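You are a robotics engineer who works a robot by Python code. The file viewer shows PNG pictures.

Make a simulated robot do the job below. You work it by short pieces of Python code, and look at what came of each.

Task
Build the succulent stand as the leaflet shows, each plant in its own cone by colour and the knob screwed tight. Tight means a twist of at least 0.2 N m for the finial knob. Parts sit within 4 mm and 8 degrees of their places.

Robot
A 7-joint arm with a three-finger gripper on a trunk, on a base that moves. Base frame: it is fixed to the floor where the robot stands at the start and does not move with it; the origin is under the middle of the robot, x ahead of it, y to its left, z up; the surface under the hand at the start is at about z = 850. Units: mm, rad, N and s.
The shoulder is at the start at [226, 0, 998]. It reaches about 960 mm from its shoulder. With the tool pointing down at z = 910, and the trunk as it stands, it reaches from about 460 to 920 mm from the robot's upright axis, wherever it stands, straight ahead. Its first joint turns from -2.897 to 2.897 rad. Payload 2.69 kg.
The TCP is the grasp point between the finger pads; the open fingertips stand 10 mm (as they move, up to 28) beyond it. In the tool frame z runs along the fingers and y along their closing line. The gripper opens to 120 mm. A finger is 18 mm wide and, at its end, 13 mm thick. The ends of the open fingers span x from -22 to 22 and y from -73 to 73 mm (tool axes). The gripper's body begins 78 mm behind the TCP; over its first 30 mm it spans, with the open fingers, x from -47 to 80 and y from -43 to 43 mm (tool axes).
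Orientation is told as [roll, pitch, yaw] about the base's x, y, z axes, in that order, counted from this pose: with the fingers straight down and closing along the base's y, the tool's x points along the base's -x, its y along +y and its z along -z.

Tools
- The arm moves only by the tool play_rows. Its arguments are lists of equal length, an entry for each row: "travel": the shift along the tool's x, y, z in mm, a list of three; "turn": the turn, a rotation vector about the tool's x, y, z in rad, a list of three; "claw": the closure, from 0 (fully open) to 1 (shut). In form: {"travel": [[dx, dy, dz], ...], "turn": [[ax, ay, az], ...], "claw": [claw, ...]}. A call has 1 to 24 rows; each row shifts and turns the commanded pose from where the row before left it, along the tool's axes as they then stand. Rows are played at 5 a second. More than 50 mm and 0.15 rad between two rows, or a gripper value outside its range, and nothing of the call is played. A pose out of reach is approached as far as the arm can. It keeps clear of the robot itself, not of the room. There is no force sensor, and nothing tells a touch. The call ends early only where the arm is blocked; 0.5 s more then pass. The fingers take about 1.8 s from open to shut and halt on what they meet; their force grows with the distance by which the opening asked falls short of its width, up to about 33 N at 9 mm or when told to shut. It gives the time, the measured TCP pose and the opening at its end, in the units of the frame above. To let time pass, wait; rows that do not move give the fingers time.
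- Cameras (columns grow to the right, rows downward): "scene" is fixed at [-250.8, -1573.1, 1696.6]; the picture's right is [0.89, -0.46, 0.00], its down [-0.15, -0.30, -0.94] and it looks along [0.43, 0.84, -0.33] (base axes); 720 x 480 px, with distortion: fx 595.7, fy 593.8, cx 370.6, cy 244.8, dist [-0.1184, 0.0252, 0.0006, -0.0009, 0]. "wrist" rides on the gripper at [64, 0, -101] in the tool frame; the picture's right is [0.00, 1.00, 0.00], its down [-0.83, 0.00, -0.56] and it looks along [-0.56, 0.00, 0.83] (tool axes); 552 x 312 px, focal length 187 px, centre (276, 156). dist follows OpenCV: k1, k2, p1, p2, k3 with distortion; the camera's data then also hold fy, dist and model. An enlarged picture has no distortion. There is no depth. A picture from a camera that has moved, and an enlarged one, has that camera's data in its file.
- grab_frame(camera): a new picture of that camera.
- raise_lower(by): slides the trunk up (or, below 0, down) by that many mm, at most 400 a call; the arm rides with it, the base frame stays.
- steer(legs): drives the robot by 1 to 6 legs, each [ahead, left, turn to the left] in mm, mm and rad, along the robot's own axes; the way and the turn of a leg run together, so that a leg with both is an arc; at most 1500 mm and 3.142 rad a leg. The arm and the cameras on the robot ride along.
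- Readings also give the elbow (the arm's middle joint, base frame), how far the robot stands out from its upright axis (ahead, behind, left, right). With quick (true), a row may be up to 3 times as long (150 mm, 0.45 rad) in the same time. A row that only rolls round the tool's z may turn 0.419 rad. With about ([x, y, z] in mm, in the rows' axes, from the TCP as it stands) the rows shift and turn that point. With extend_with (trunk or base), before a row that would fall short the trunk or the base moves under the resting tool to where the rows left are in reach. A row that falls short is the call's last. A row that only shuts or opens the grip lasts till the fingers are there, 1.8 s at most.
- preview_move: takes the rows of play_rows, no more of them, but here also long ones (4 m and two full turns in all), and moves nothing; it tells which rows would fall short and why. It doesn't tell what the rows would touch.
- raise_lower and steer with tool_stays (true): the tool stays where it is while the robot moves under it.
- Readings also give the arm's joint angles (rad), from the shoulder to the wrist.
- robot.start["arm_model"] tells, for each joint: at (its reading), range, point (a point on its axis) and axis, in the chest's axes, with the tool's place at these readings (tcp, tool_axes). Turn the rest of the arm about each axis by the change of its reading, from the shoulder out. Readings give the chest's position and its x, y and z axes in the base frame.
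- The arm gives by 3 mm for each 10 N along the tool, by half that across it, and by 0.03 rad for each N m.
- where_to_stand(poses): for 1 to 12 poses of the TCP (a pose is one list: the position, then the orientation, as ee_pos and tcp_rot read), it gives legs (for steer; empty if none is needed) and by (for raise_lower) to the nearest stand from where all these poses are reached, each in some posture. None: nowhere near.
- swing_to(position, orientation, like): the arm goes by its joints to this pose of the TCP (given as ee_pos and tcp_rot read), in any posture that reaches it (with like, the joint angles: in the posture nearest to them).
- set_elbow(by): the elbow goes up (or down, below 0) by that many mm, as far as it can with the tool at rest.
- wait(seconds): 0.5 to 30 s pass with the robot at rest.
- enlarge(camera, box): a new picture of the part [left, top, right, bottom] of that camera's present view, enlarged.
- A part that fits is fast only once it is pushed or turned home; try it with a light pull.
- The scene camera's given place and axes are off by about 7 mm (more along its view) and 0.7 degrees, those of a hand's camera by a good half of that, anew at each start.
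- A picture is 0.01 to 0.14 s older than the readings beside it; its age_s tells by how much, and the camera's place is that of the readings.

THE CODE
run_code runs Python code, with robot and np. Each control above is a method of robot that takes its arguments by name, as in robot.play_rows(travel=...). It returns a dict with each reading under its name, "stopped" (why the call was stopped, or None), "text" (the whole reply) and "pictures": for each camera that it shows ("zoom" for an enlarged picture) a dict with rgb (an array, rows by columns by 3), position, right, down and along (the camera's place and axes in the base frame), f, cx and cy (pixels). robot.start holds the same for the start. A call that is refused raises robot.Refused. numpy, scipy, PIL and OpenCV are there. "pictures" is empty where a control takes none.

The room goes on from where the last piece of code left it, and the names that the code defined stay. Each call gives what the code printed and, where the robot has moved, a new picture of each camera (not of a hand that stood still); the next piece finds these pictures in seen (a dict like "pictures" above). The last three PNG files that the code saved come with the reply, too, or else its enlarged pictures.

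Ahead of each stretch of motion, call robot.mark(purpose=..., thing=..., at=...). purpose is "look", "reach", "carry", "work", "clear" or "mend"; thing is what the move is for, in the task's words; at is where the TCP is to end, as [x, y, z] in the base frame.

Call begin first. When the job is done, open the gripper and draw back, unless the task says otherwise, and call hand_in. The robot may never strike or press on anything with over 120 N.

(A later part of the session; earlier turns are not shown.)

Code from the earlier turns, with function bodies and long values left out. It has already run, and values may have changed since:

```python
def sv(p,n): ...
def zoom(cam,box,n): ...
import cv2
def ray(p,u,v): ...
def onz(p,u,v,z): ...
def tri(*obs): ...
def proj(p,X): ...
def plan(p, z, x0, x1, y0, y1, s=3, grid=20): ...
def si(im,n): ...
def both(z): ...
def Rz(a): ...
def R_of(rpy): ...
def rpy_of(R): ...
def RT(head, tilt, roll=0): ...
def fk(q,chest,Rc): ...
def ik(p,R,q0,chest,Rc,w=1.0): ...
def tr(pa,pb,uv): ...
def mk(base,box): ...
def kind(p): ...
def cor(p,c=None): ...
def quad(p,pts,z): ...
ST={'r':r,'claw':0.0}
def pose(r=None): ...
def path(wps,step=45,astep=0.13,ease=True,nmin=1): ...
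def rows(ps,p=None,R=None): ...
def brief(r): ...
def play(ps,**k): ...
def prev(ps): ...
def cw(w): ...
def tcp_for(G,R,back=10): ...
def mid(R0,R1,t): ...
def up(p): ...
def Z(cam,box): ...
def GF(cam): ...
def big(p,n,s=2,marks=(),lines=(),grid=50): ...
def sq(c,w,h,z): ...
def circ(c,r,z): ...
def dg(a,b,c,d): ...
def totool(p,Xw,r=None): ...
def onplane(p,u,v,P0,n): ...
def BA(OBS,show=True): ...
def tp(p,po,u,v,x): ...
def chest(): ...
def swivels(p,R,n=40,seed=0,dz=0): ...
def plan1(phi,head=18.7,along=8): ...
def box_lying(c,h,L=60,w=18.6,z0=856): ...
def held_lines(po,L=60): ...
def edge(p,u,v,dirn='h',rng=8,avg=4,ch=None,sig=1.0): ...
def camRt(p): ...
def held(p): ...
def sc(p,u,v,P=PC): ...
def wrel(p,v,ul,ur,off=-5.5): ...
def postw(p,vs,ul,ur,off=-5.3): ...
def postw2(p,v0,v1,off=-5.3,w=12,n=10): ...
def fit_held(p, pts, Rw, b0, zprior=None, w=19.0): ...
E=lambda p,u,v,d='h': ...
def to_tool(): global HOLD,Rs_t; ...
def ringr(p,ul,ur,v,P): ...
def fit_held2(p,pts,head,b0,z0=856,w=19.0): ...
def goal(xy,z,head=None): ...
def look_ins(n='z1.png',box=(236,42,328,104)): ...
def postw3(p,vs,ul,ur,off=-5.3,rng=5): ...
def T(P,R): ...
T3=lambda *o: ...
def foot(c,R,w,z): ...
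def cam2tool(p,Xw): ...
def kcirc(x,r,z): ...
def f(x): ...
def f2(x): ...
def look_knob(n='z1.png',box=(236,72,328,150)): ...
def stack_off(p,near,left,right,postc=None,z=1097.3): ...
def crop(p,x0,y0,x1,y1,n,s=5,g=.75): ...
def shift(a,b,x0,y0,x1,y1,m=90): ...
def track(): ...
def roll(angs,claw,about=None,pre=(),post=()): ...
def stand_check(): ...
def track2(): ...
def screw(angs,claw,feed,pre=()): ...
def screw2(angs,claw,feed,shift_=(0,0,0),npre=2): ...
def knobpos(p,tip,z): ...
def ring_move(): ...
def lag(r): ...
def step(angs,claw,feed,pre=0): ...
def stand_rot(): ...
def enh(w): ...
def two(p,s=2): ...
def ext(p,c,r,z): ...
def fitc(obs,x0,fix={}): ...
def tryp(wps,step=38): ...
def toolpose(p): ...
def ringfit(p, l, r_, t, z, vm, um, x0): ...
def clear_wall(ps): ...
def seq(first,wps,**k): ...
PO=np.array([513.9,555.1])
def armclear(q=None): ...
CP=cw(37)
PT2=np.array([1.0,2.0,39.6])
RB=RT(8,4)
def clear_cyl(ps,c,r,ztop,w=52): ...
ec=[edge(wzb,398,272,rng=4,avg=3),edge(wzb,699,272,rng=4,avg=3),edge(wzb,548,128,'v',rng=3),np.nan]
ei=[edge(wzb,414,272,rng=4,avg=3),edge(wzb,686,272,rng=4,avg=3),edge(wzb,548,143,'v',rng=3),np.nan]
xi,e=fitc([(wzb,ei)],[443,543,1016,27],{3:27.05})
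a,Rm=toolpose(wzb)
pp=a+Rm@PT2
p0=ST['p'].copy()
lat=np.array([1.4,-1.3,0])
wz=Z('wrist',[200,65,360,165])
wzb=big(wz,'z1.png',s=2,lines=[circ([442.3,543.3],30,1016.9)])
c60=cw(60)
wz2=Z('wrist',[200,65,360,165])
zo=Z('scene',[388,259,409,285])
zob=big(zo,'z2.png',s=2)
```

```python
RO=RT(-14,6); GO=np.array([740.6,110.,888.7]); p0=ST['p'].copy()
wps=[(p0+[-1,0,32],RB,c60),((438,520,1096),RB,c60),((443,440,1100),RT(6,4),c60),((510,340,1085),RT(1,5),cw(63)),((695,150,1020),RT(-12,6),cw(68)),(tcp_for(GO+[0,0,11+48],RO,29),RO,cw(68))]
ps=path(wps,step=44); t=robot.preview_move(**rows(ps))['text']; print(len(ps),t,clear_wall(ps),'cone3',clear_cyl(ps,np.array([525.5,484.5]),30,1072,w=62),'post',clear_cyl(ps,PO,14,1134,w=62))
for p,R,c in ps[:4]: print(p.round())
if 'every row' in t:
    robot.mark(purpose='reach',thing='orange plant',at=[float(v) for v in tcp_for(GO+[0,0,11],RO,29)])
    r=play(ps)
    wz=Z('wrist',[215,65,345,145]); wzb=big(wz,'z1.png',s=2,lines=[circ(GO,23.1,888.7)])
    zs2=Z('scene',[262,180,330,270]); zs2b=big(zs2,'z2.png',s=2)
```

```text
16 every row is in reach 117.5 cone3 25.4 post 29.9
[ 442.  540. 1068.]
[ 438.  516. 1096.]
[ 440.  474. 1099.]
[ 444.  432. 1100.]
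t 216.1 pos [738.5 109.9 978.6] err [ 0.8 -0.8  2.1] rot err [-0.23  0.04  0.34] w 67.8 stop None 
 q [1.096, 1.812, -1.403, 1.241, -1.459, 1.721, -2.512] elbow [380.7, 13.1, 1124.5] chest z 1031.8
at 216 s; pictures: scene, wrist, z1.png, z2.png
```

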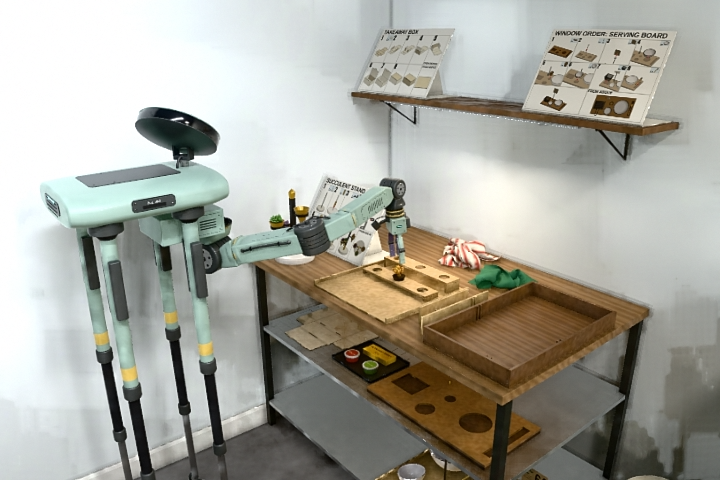

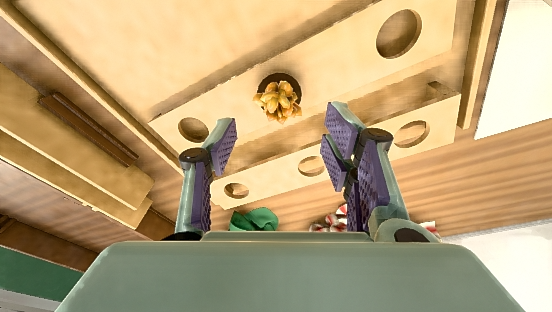

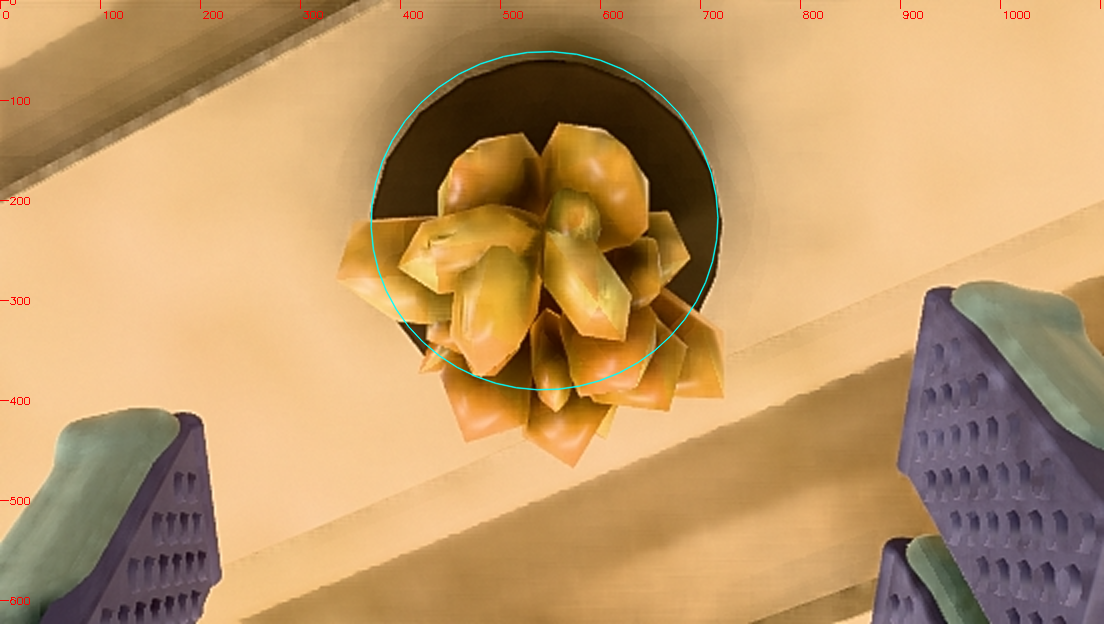

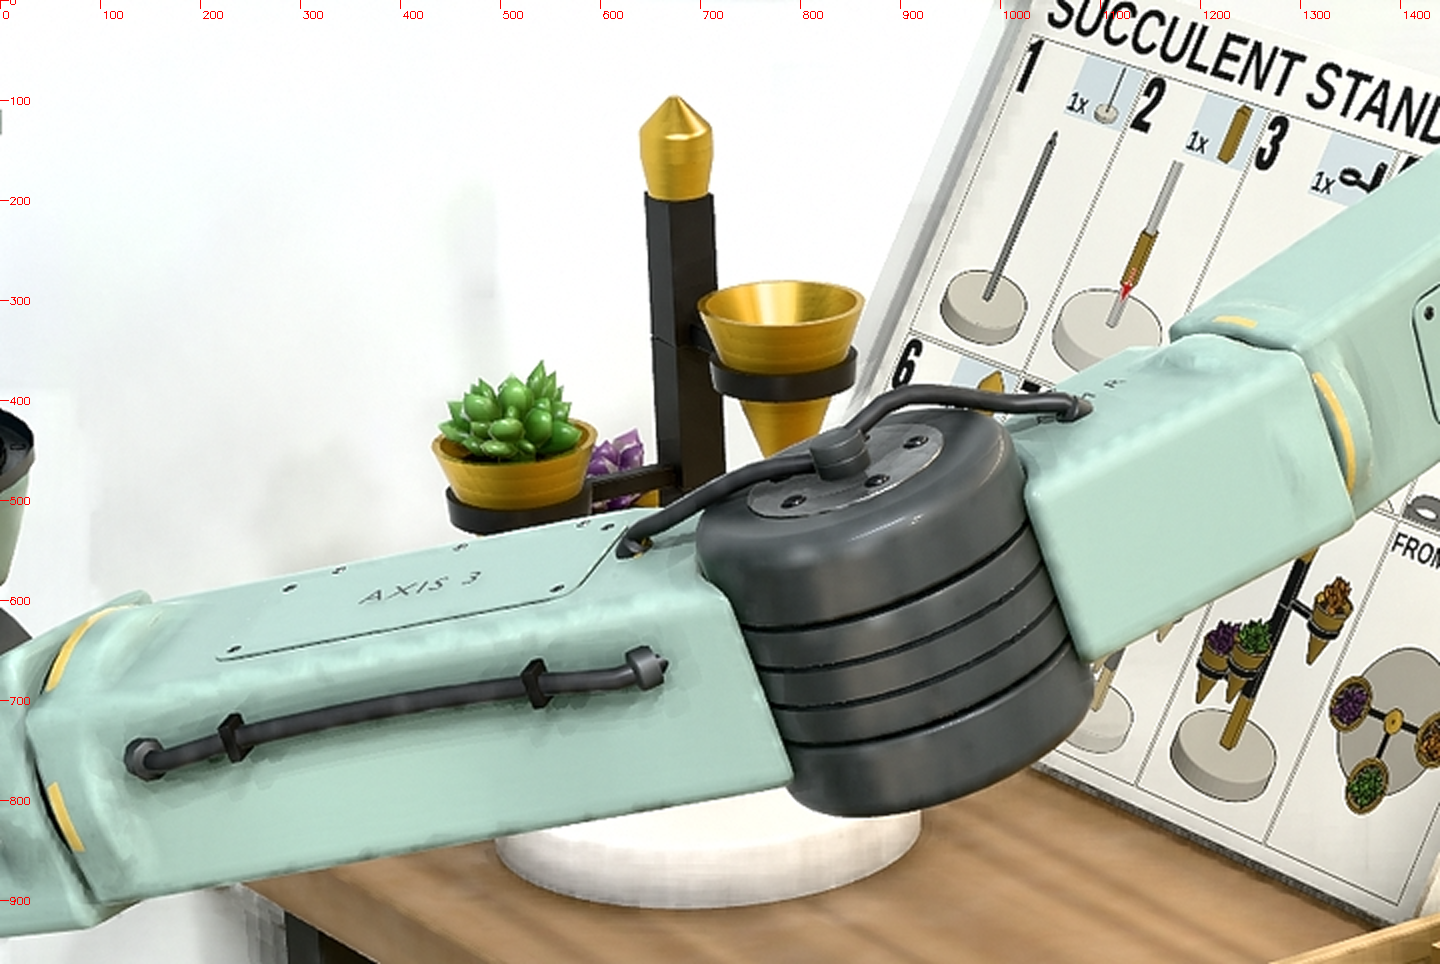

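```python
ew=[edge(wzb,372,215,rng=4,avg=2),edge(wzb,722,230,rng=4,avg=2),edge(wzb,550,59,'v',rng=4),np.nan]
es=[edge(zob,540,590,rng=4,avg=2),edge(zob,919,590,rng=4,avg=2),np.nan,edge(zob,730,660,'v',rng=5)]
xo,e=fitc([(wzb,ew)],[740,110,888.7,23.1],{2:889.5}); cto=cam2tool(wzb,xo[:3]); print(xo,e,cto)
xs,e=fitc([(zob,es)],[740,110,888.7,23.1],{1:xo[1]}); off=xs[:3]-xo[:3]; print(xs,e,off)
tips={'a':(337,278),'a2':(355,220),'a3':(393,322),'b':(723,397),'b2':(718,330),'c':(690,259),'d':(573,466),'e':(466,441),'f':(420,372),'g':(670,410),'h':(558,123),'h2':(648,180),'i':(523,133),'i2':(443,182),'j':(399,264),'k':(605,439)}
im=zob['rgb'].copy()
for k,(u,v) in tips.items():
    L=np.array([onz(cor(wzb),u,v,889.5+h)+off for h in (8,18,28,38)]); uv=proj(cor(zob),L)
    cv2.polylines(im,[np.round(uv).astype(np.int32)],False,(255,0,255),1,cv2.LINE_AA)
    for p_ in uv: cv2.circle(im,(int(p_[0]),int(p_[1])),2,(0,0,255),-1)
    cv2.putText(im,k,(int(uv[-1][0])-5,int(uv[-1][1])-6),0,.5,(0,0,255),1)
si(cv2.resize(im[200:700,430:1030],None,fx=2,fy=2,interpolation=cv2.INTER_CUBIC),'z1.png')
for k,(u,v) in tips.items(): print(k,[((onz(cor(wzb),u,v,889.5+h)-xo[:3])@Rz(np.radians(-14)))[:2].round(1) for h in (15,25,35)])
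```

```text
[741.53 110.16 889.5   23.25] [-0.  0. -0.  0.] [ 6.92   0.309 89.474]
[740.75 110.16 888.8   23.1 ] [ 0.  0.  0. -0.] [-0.78  0.   -0.7 ]
a [array([ -1.2, -26.4]), array([ -5.6, -25. ]), array([-10.1, -23.7])]
a2 [array([ -8.6, -23.7]), array([-12.7, -22.5]), array([-16.7, -21.3])]
a3 [array([  4.6, -19.6]), array([ -0.2, -18.6]), array([ -5. , -17.7])]
b [array([14.4, 23.6]), array([ 9. , 22.1]), array([ 3.6, 20.6])]
b2 [array([ 4.9, 22. ]), array([ 0.1, 20.6]), array([-4.8, 19.1])]
c [array([-4.5, 17.5]), array([-8.8, 16.4]), array([-13. ,  15.2])]
d [array([25.3,  4.2]), array([19.3,  3.8]), array([13.3,  3.4])]
e [array([ 21.7, -10.4]), array([ 15.9, -10. ]), array([10.1, -9.5])]
f [array([ 11.6, -16.3]), array([  6.4, -15.6]), array([  1.2, -14.8])]
g [array([16.4, 16.8]), array([11. , 15.7]), array([ 5.5, 14.5])]
h [array([-20.7,   0.7]), array([-24. ,   0.5]), array([-27.4,   0.3])]
h2 [array([-14.2,  11.7]), array([-17.9,  10.8]), array([-21.6,  10. ])]
i [array([-19.4,  -3.4]), array([-22.9,  -3.3]), array([-26.3,  -3.3])]
i2 [array([-13.5, -12.9]), array([-17.3, -12.3]), array([-21. , -11.7])]
j [array([ -3.1, -18.5]), array([ -7.5, -17.6]), array([-11.9, -16.7])]
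k [array([21. ,  8.4]), array([15.2,  7.7]), array([9.5, 7.1])]
at 216 s; pictures: z1.png
```

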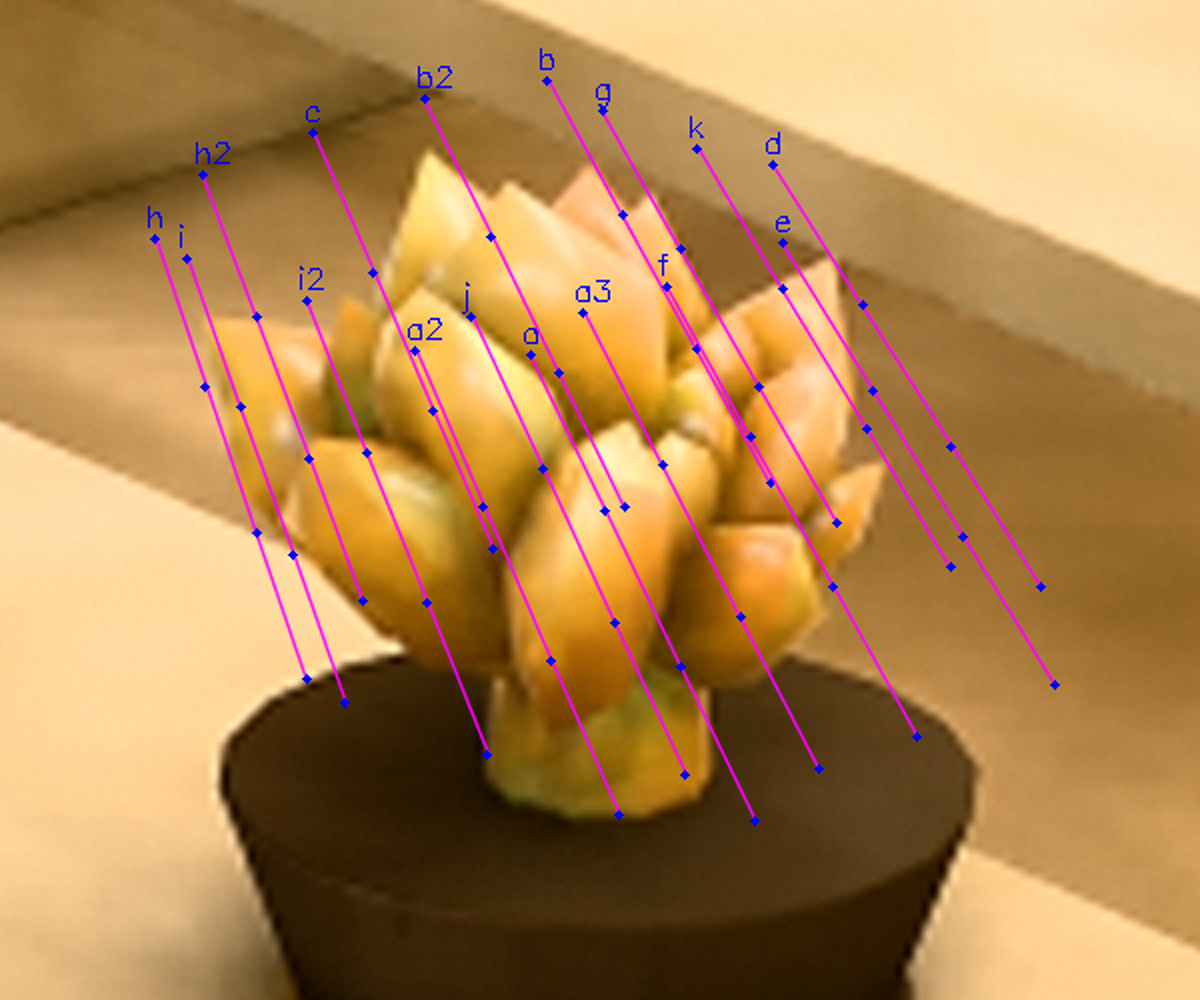

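```python
RO2=RT(8,6)
a,Rm=toolpose(wzb)
# plug centre as seen, in the frame of the commanded pose
plug_cmd=ST['p']+RO@cto
tgt=plug_cmd-RO2@np.array([2.2,0.6,40.0]); p0=ST['p'].copy(); print(tgt,tgt-p0)
ps=[(p0+(tgt-p0)*s,mid(RO,RO2,a_),cw(w)) for a_,s,w in ((.25,.2,68),(.58,.5,67),(.86,.78,64),(1,.94,61),(1,1,58))]
t=robot.preview_move(**rows(ps))['text']; print(t)
if 'every row' in t:
    r=play(ps)
    wz=Z('wrist',[205,65,355,165]); wzb=big(wz,'z1.png',s=2,lines=[circ(xo[:2],23.1,xo[2])])
```

```text
[738.24  109.564 926.845] [  0.581  -1.17  -49.697]
every row is in reach
t 217.5 pos [739.9 108.4 929.8] err [ 1.7 -1.2  3. ] rot err [ 0.06 -0.01 -0.03] w 57.6 stop None 
 q [1.126, 1.726, -1.421, 1.29, -1.487, 1.656, -2.883] elbow [376.7, -1.2, 1090.2] chest z 1031.7
at 218 s; pictures: scene, wrist, z1.png
```

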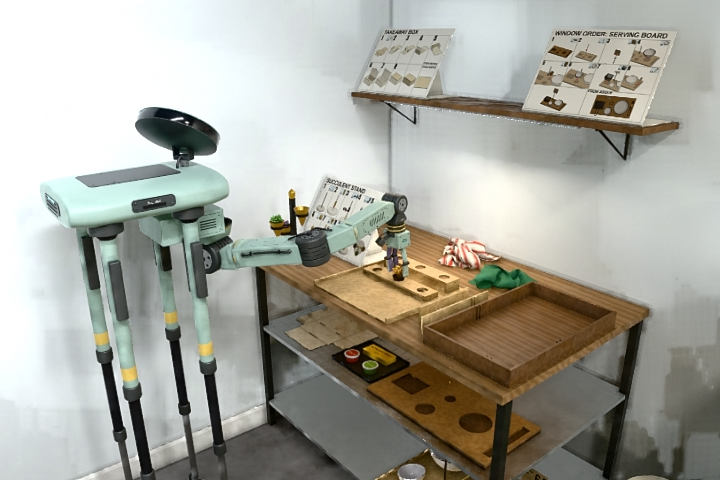

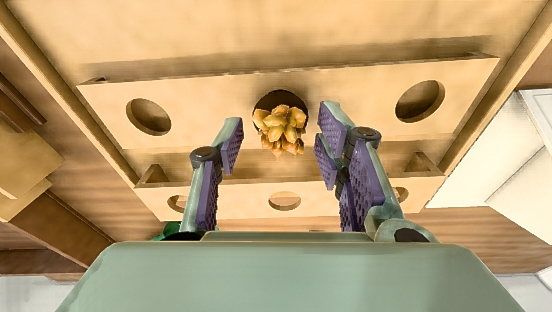

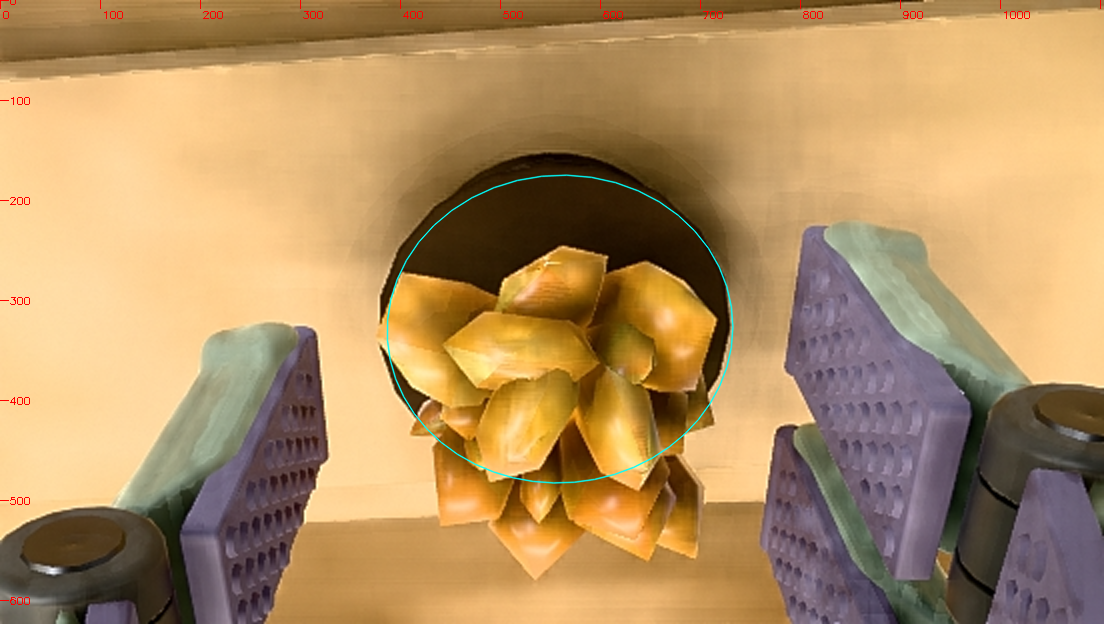

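```python
g=ST['p'].copy(); CP=cw(30)
r=play([(g,RO2,CP)])
wz=Z('wrist',[205,65,355,165]); wzb=big(wz,'z1.png',s=2)
zp2=Z('scene',[375,252,423,288]); zp2b=big(zp2,'z2.png',s=2)
```

```text
t 218.5 pos [739.7 108.4 930.1] err [ 1.5 -1.2  3.3] rot err [ 0.06 -0.01 -0.03] w 35.9 stop None 
 q [1.126, 1.726, -1.421, 1.29, -1.487, 1.656, -2.883] elbow [376.7, -1.2, 1090.2] chest z 1031.7
at 219 s; pictures: scene, wrist, z1.png, z2.png
```

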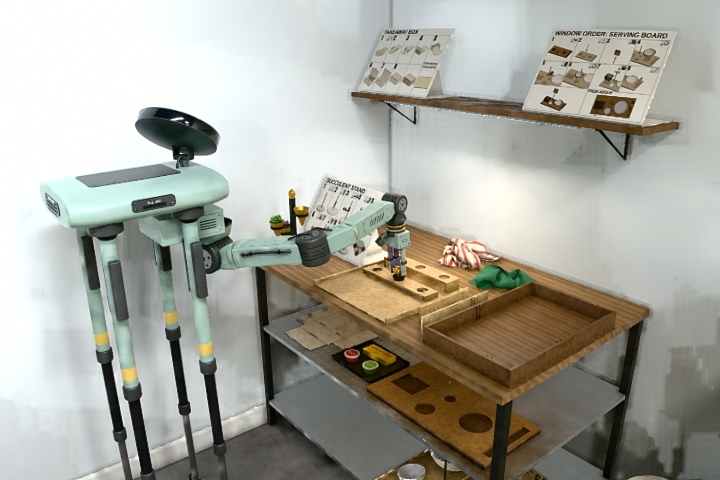

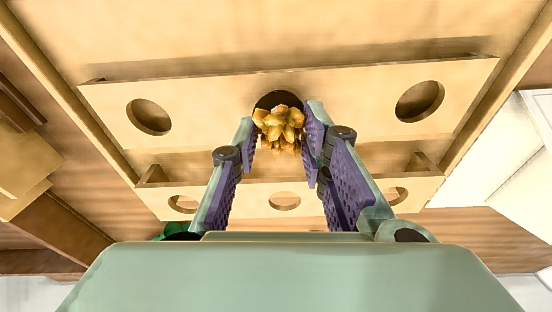

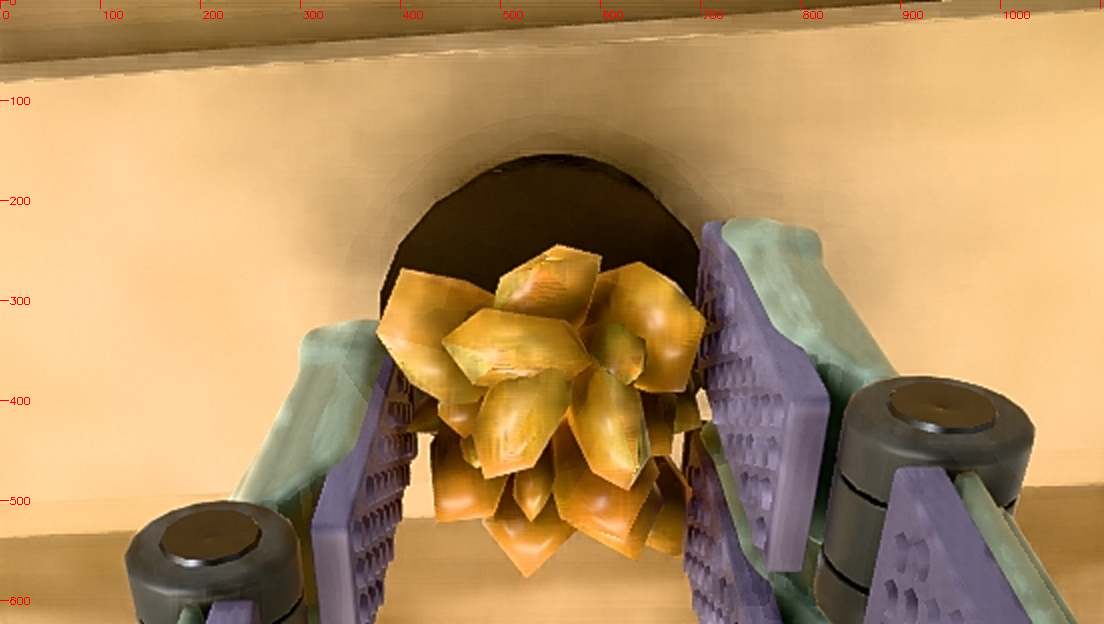

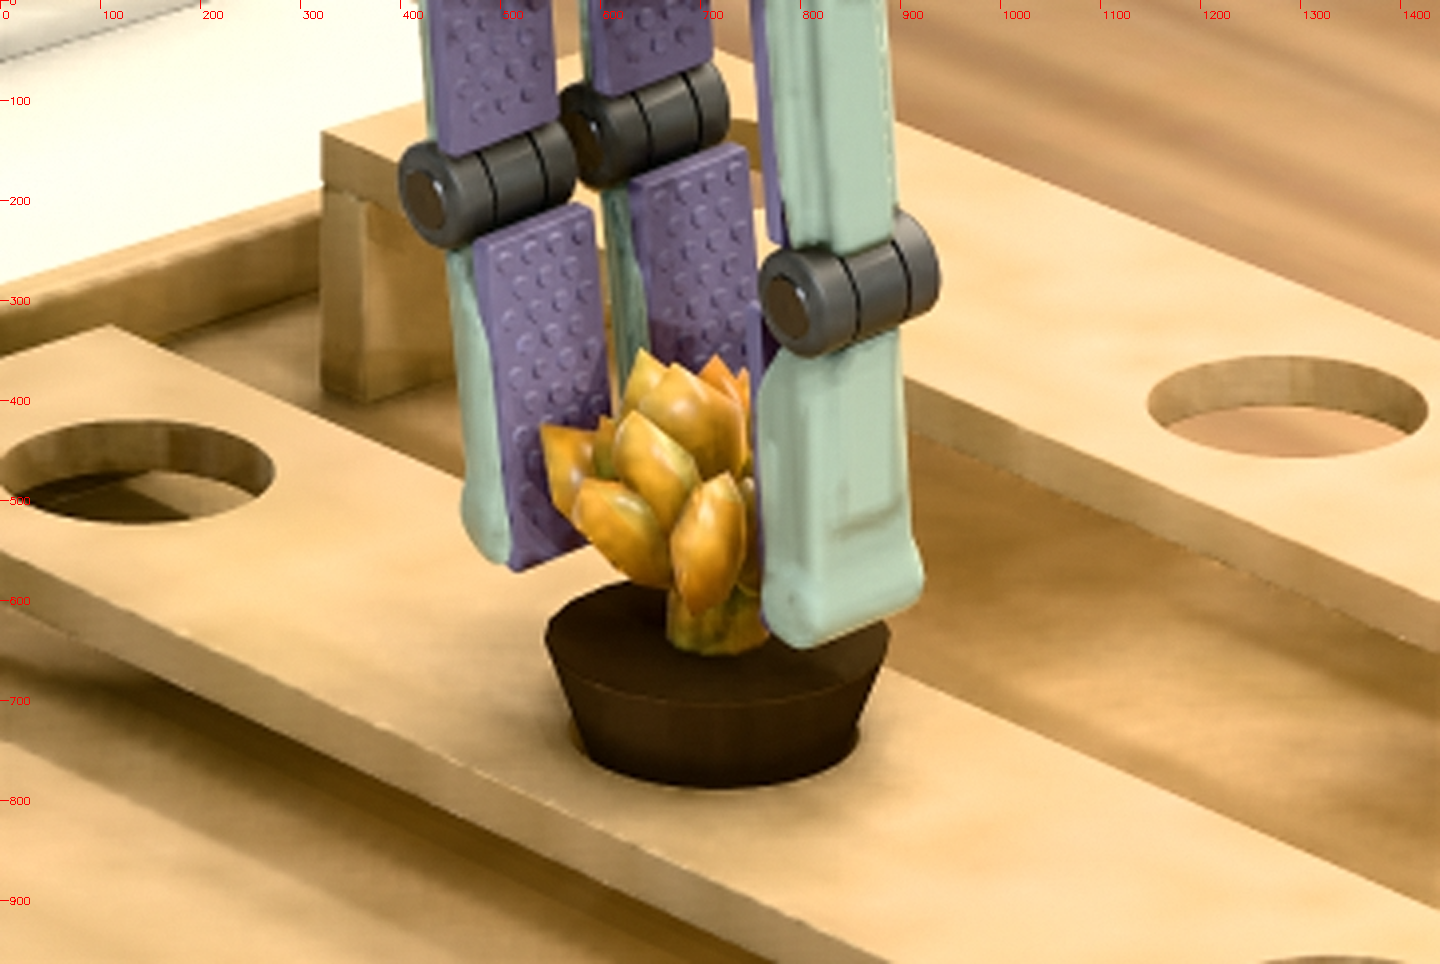

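```python
robot.mark(purpose='carry',thing='orange plant',at=[524,482,1102])
r=play([(g+[0,0,d],RO2,CP) for d in (3,10,22,36,46)])
wz=Z('wrist',[205,65,355,165]); wzb=big(wz,'z1.png',s=2)
zp2=Z('scene',[372,246,426,289]); zp2b=big(zp2,'z2.png',s=2)
```

```text
t 219.9 pos [736.7 107.5 975. ] err [-1.5 -2.1  2.2] rot err [ 0.06 -0.01 -0.03] w 35.9 stop None 
 q [1.107, 1.787, -1.382, 1.234, -1.447, 1.716, -2.904] elbow [377.1, 7.3, 1116.8] chest z 1031.7
at 220 s; pictures: scene, wrist, z1.png, z2.png
```

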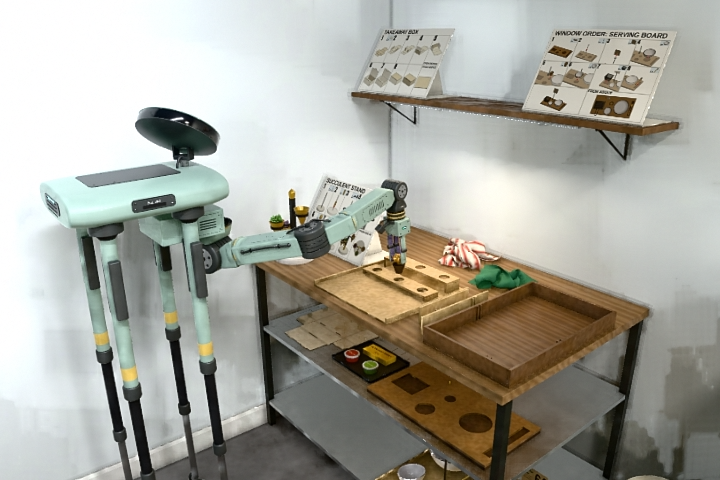

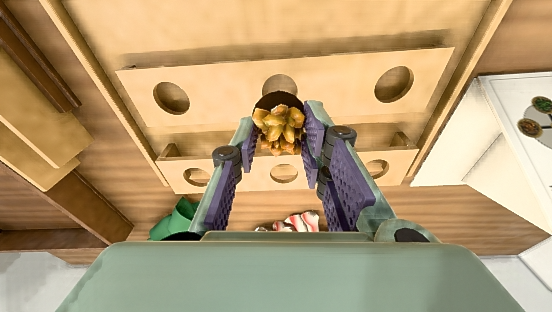

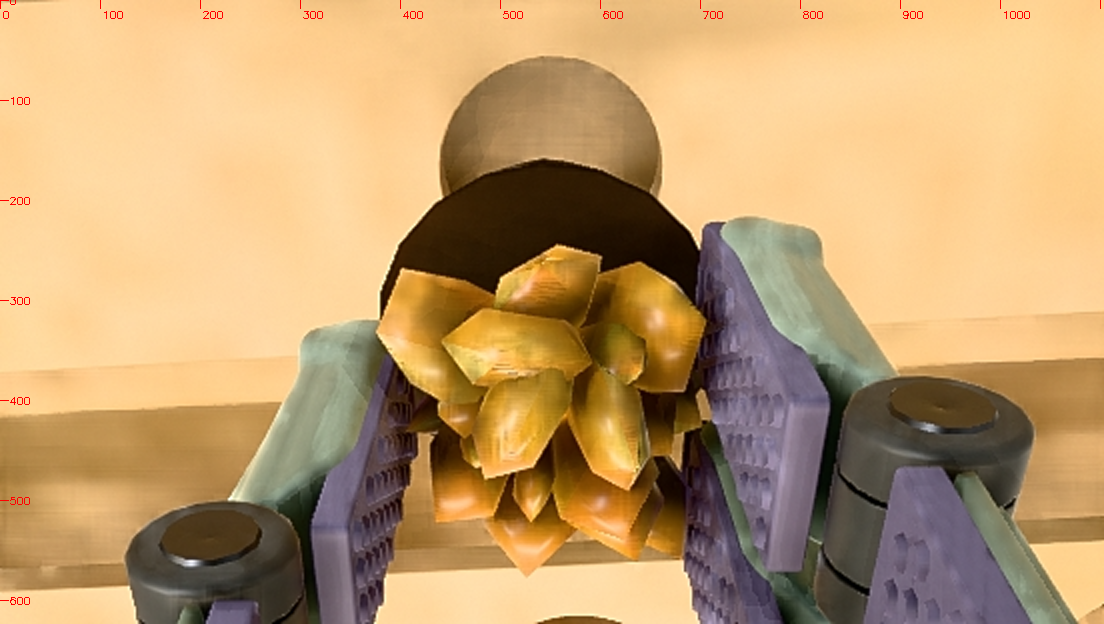

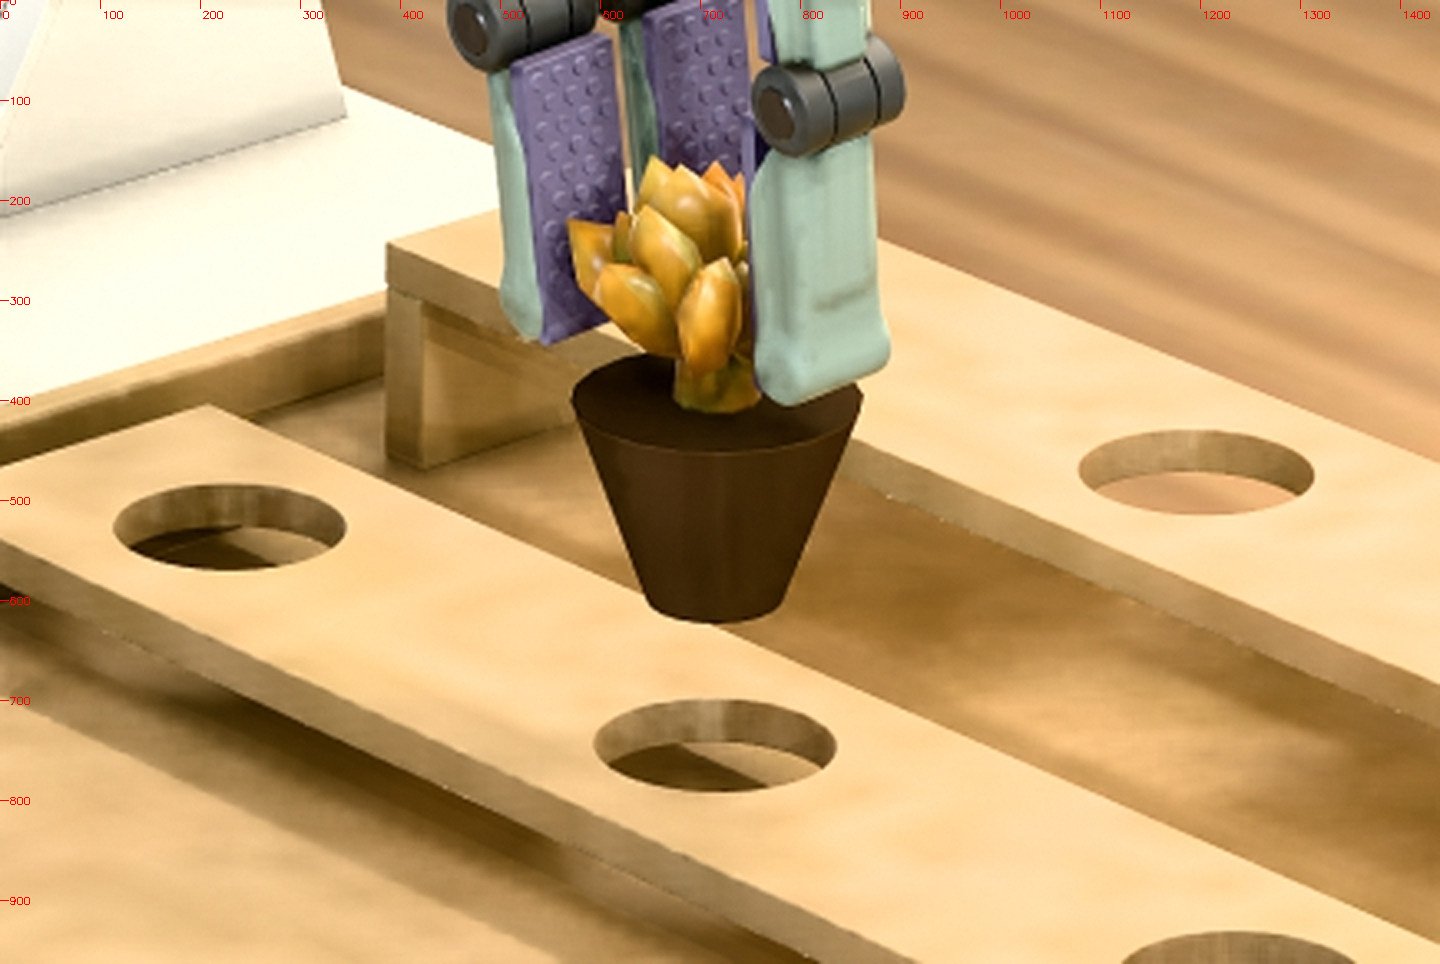

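```python
es=[edge(zp2b,570,398,rng=4,avg=2),edge(zp2b,864,396,rng=4,avg=2),np.nan,edge(zp2b,717,451,'v',rng=4)]
ew=[np.nan,np.nan,edge(wzb,546,160,'v',rng=4),np.nan]
a,Rm=toolpose(wzb); pp=a+Rm@np.array([2.8,0.1,40.6]); print(ext(wzb,pp[:2],23.1,pp[2]),ew, ext(zp2b,pp[:2],23.1,pp[2]),es)
PT3=np.array([3.0,0.1,40.6]); RB=RT(48,6); C3=np.array([525.4,484.6])
wps=[((705,165,1035),RT(10,6),CP),((625,300,1120),RT(24,6),CP),((558,412,1153),RT(40,6),CP),(np.array([C3[0],C3[1]+.8,1071.8+34+8])-RB@PT3,RB,CP)]
ps=path(wps,step=38); t=robot.preview_move(**rows(ps))['text']; print(len(ps),t,clear_wall(ps),'post',clear_cyl(ps,PO,14,1134,w=38))
for p,R,c in ps[-6:]: print(p.round())
if 'every row' in t:
    r=play(ps)
    wz=Z('wrist',[200,40,360,165]); wzb=big(wz,'z1.png',s=2,lines=[circ(C3,30,1071.8)])
```

```text
[376.305 721.555 164.507 473.585] [nan, nan, 159.1, nan] [569.106 863.286 344.676 451.937] [571.9, 863.6, nan, 452.1]
15 every row is in reach 190.7 post 17.0
[ 588.  360. 1143.]
[ 570.  391. 1151.]
[ 553.  422. 1153.]
[ 537.  455. 1154.]
[ 529.  474. 1154.]
[ 525.  484. 1154.]
t 223.4 pos [ 523.7  482.7 1155.5] err [-0.9 -1.7  1. ] rot err [ 0.19 -0.24  0.12] w 35.9 stop None 
 q [0.654, 2.073, -1.065, 1.576, -1.072, 1.913, -2.606] elbow [418.9, 155.0, 1222.4] chest z 1031.4
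at 223 s; pictures: scene, wrist, z1.png
```

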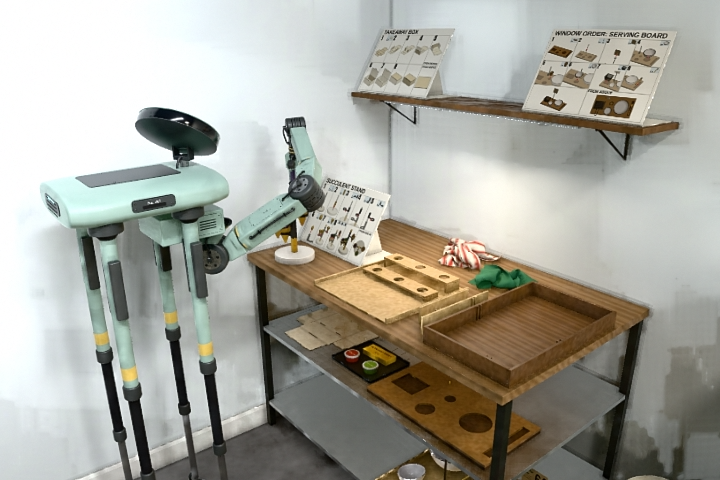

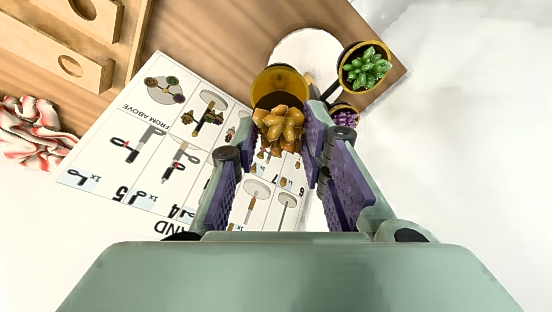

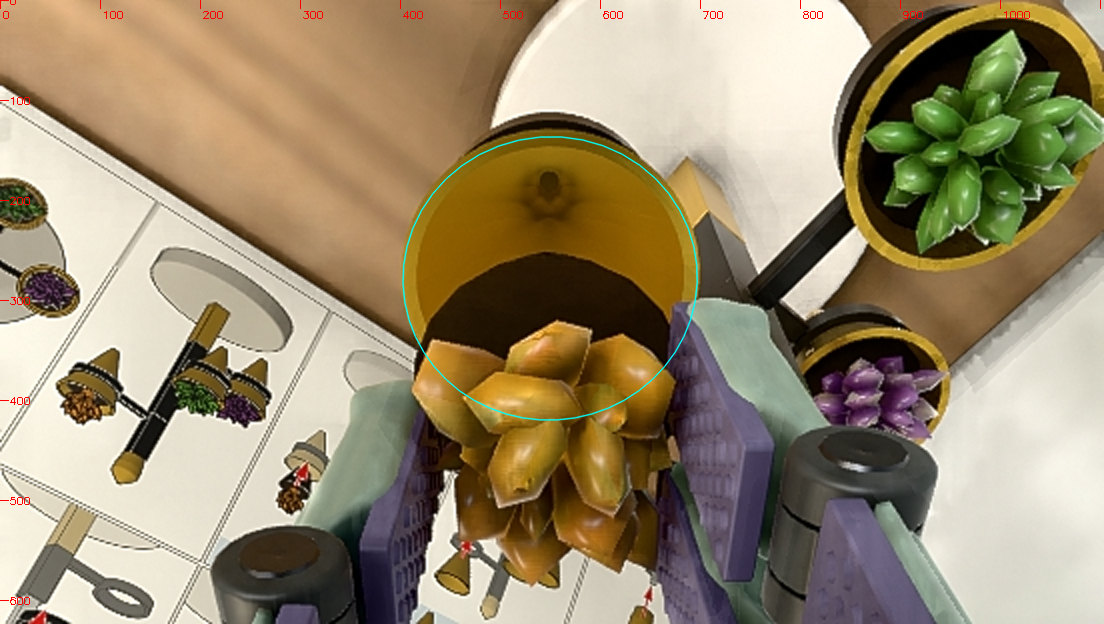

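```python
ec=[edge(wzb,403,272,rng=4,avg=3),edge(wzb,699,272,rng=3,avg=3),edge(wzb,550,129,'v',rng=3),np.nan]
xo_,e=fitc([(wzb,ec)],[525,484,1072,30],{3:30}); print(xo_)
ei=[edge(wzb,417,272,rng=4,avg=3),edge(wzb,684,272,rng=4,avg=3),edge(wzb,550,145,'v',rng=3),np.nan]
xi,e=fitc([(wzb,ei)],[525,484,1072,27],{3:27.05}); print('inner',xi,e)
PT3=np.array([3.3,0.2,40.6])
a,Rm=toolpose(wzb); pp=a+Rm@PT3; print('plug by grip',pp, ext(wzb,pp[:2],23.1,pp[2]), edge(wzb,546,252,'v',rng=4))
cc=(xo_+xi)/2; lat=np.r_[cc[:2]-pp[:2],0]; dz=pp[2]-(cc[2]+0.8-(40.6-29.3-2.3)); print(lat,dz)
if np.linalg.norm(lat)<4 and 48<dz<55:
    p0=ST['p'].copy()
    robot.mark(purpose='carry',thing='orange plant',at=[float(v) for v in p0+lat+[0,0,-dz]])
    r=play([(p0+lat*min(1,2.5*s)+[0,0,-dz*s],RB,CP) for s in (.18,.45,.70,.87,.96,1.0)])
    wz=Z('wrist',[200,65,360,165]); wzb=big(wz,'z1.png',s=2,lines=[circ(cc[:2],30,cc[2])])
```

```text
[ 524.58  484.06 1070.28   30.  ]
inner [ 524.35  483.37 1072.92   27.05] [-0.  0. -0.  0.]
plug by grip [ 523.982  482.714 1115.6  ] [411.913 688.665 253.251 500.924] 252.1
[0.483 1.001 0.   ] 52.20020852388029
t 224.8 pos [ 525.2  483.4 1105.4] err [ 0.1 -2.   3.1] rot err [ 0.1  -0.17  0.12] w 35.5 stop None 
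 q [0.681, 1.998, -1.105, 1.702, -1.117, 1.841, -2.564] elbow [429.4, 142.0, 1195.3] chest z 1031.5
at 225 s; pictures: scene, wrist, z1.png
```

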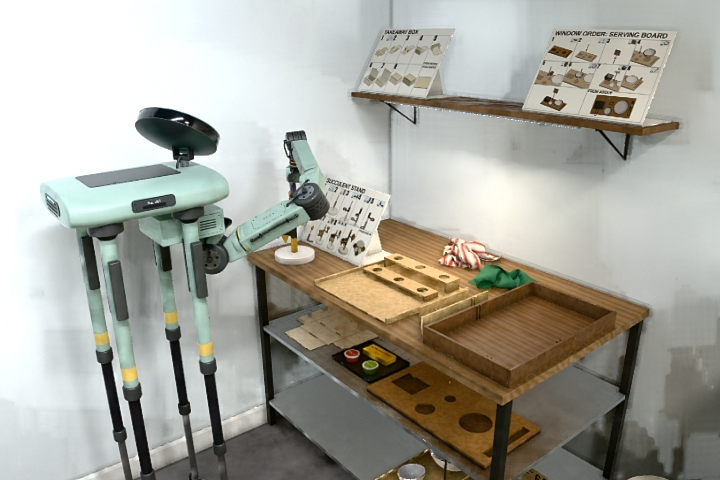

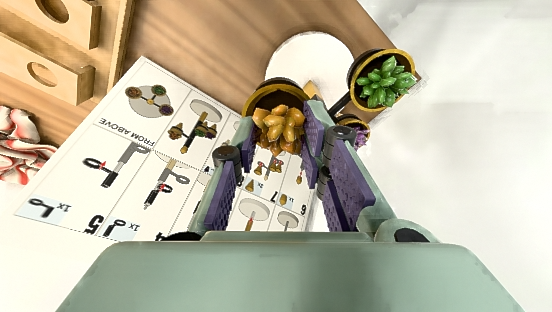

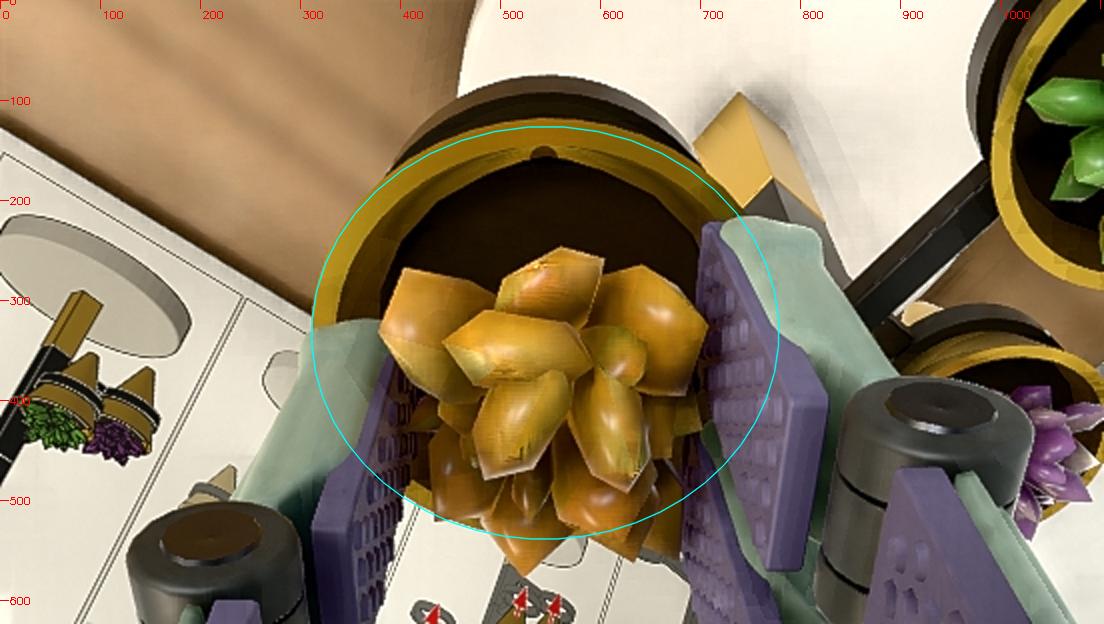

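```python
robot.mark(purpose='clear',thing='orange plant',at=[560,260,1080])
c54=cw(54)
r=play([(ST['p'].copy(),RB,c54)])
wz2=Z('wrist',[200,65,360,165]); wz2b=big(wz2,'z1.png',s=2)
```

```text
t 225.5 pos [ 523.6  484.5 1104.2] err [-1.5 -0.9  1.9] rot err [ 0.1  -0.17  0.12] w 54.3 stop None 
 q [0.681, 1.997, -1.107, 1.703, -1.117, 1.84, -2.564] elbow [430.4, 143.6, 1195.6] chest z 1031.4
at 226 s; pictures: scene, wrist, z1.png
```

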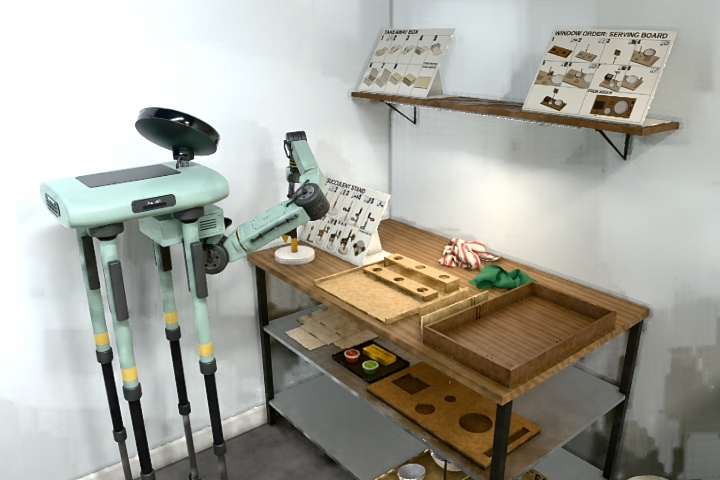

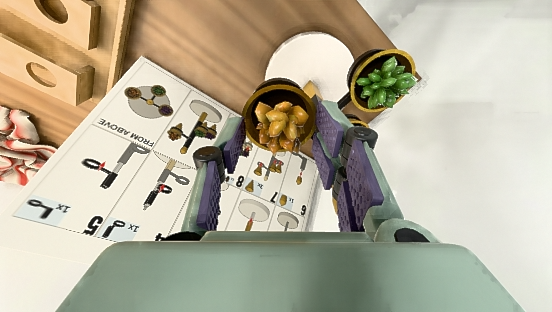

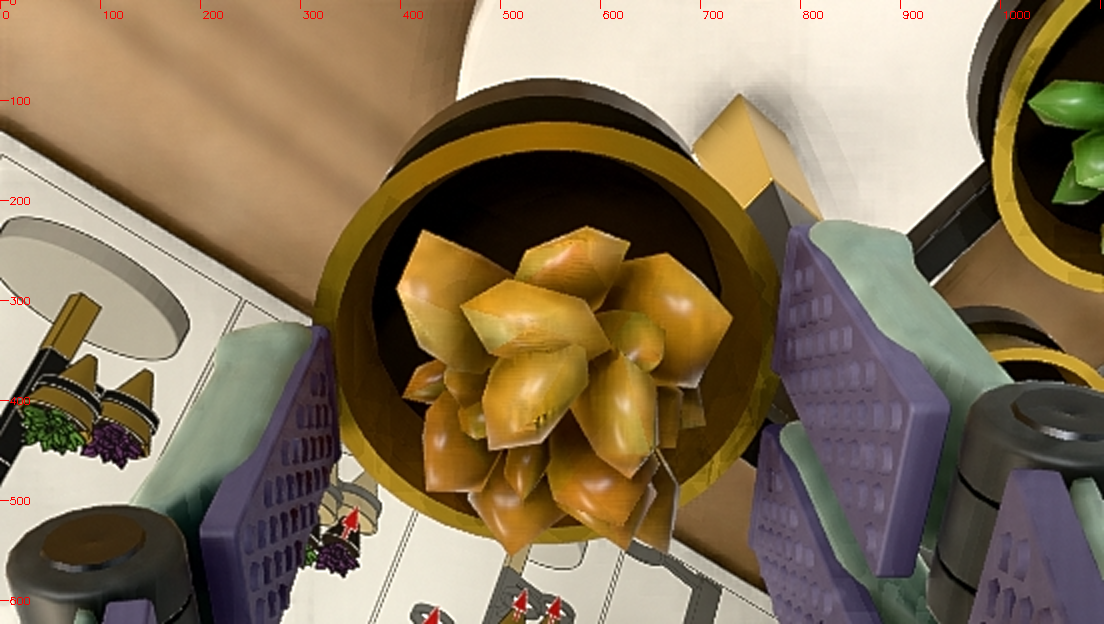

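```python
p0=ST['p'].copy()
wps=[(p0+[-1,-1,30],RB,c54),((521,462,1153),RT(48,8),c54),((515,400,1150),RT(48,14),cw(85)),((520,320,1120),RT(46,22),0.0)]
ps=path(wps,step=32); ps+=[(ps[-1][0],ps[-1][1],0.0)]
t=robot.preview_move(**rows(ps))['text']; print(len(ps),t)
for p,R,c in ps: print(p.round(),round(120*(1-c)))
if 'every row' in t:
    robot.mark(purpose='clear',thing='orange plant',at=[520,320,1120])
    r=play(ps)
    wf=GF('wrist'); big(wf,'z1.png',s=2)
    zs2=Z('scene',[262,180,330,270]); zs2b=big(zs2,'z2.png',s=2)
```

```text
10 every row is in reach
[ 525.  485. 1118.] 54
[ 523.  478. 1144.] 54
[ 520.  452. 1153.] 56
[ 516.  424. 1152.] 71
[ 515.  396. 1150.] 87
[ 516.  368. 1143.] 99
[ 517.  342. 1132.] 111
[ 519.  327. 1124.] 117
[ 520.  320. 1120.] 120
[ 520.  320. 1120.] 120
t 227.7 pos [ 518.5  317.7 1122.6] err [-1.5 -2.3  2.6] rot err [-0.12  0.04 -0.13] w 120.1 stop None 
 q [1.183, 1.759, -0.789, 2.002, -1.171, 1.81, -2.726] elbow [350.5, -14.4, 1125.8] chest z 1033.9
at 228 s; pictures: scene, wrist, z1.png, z2.png
```

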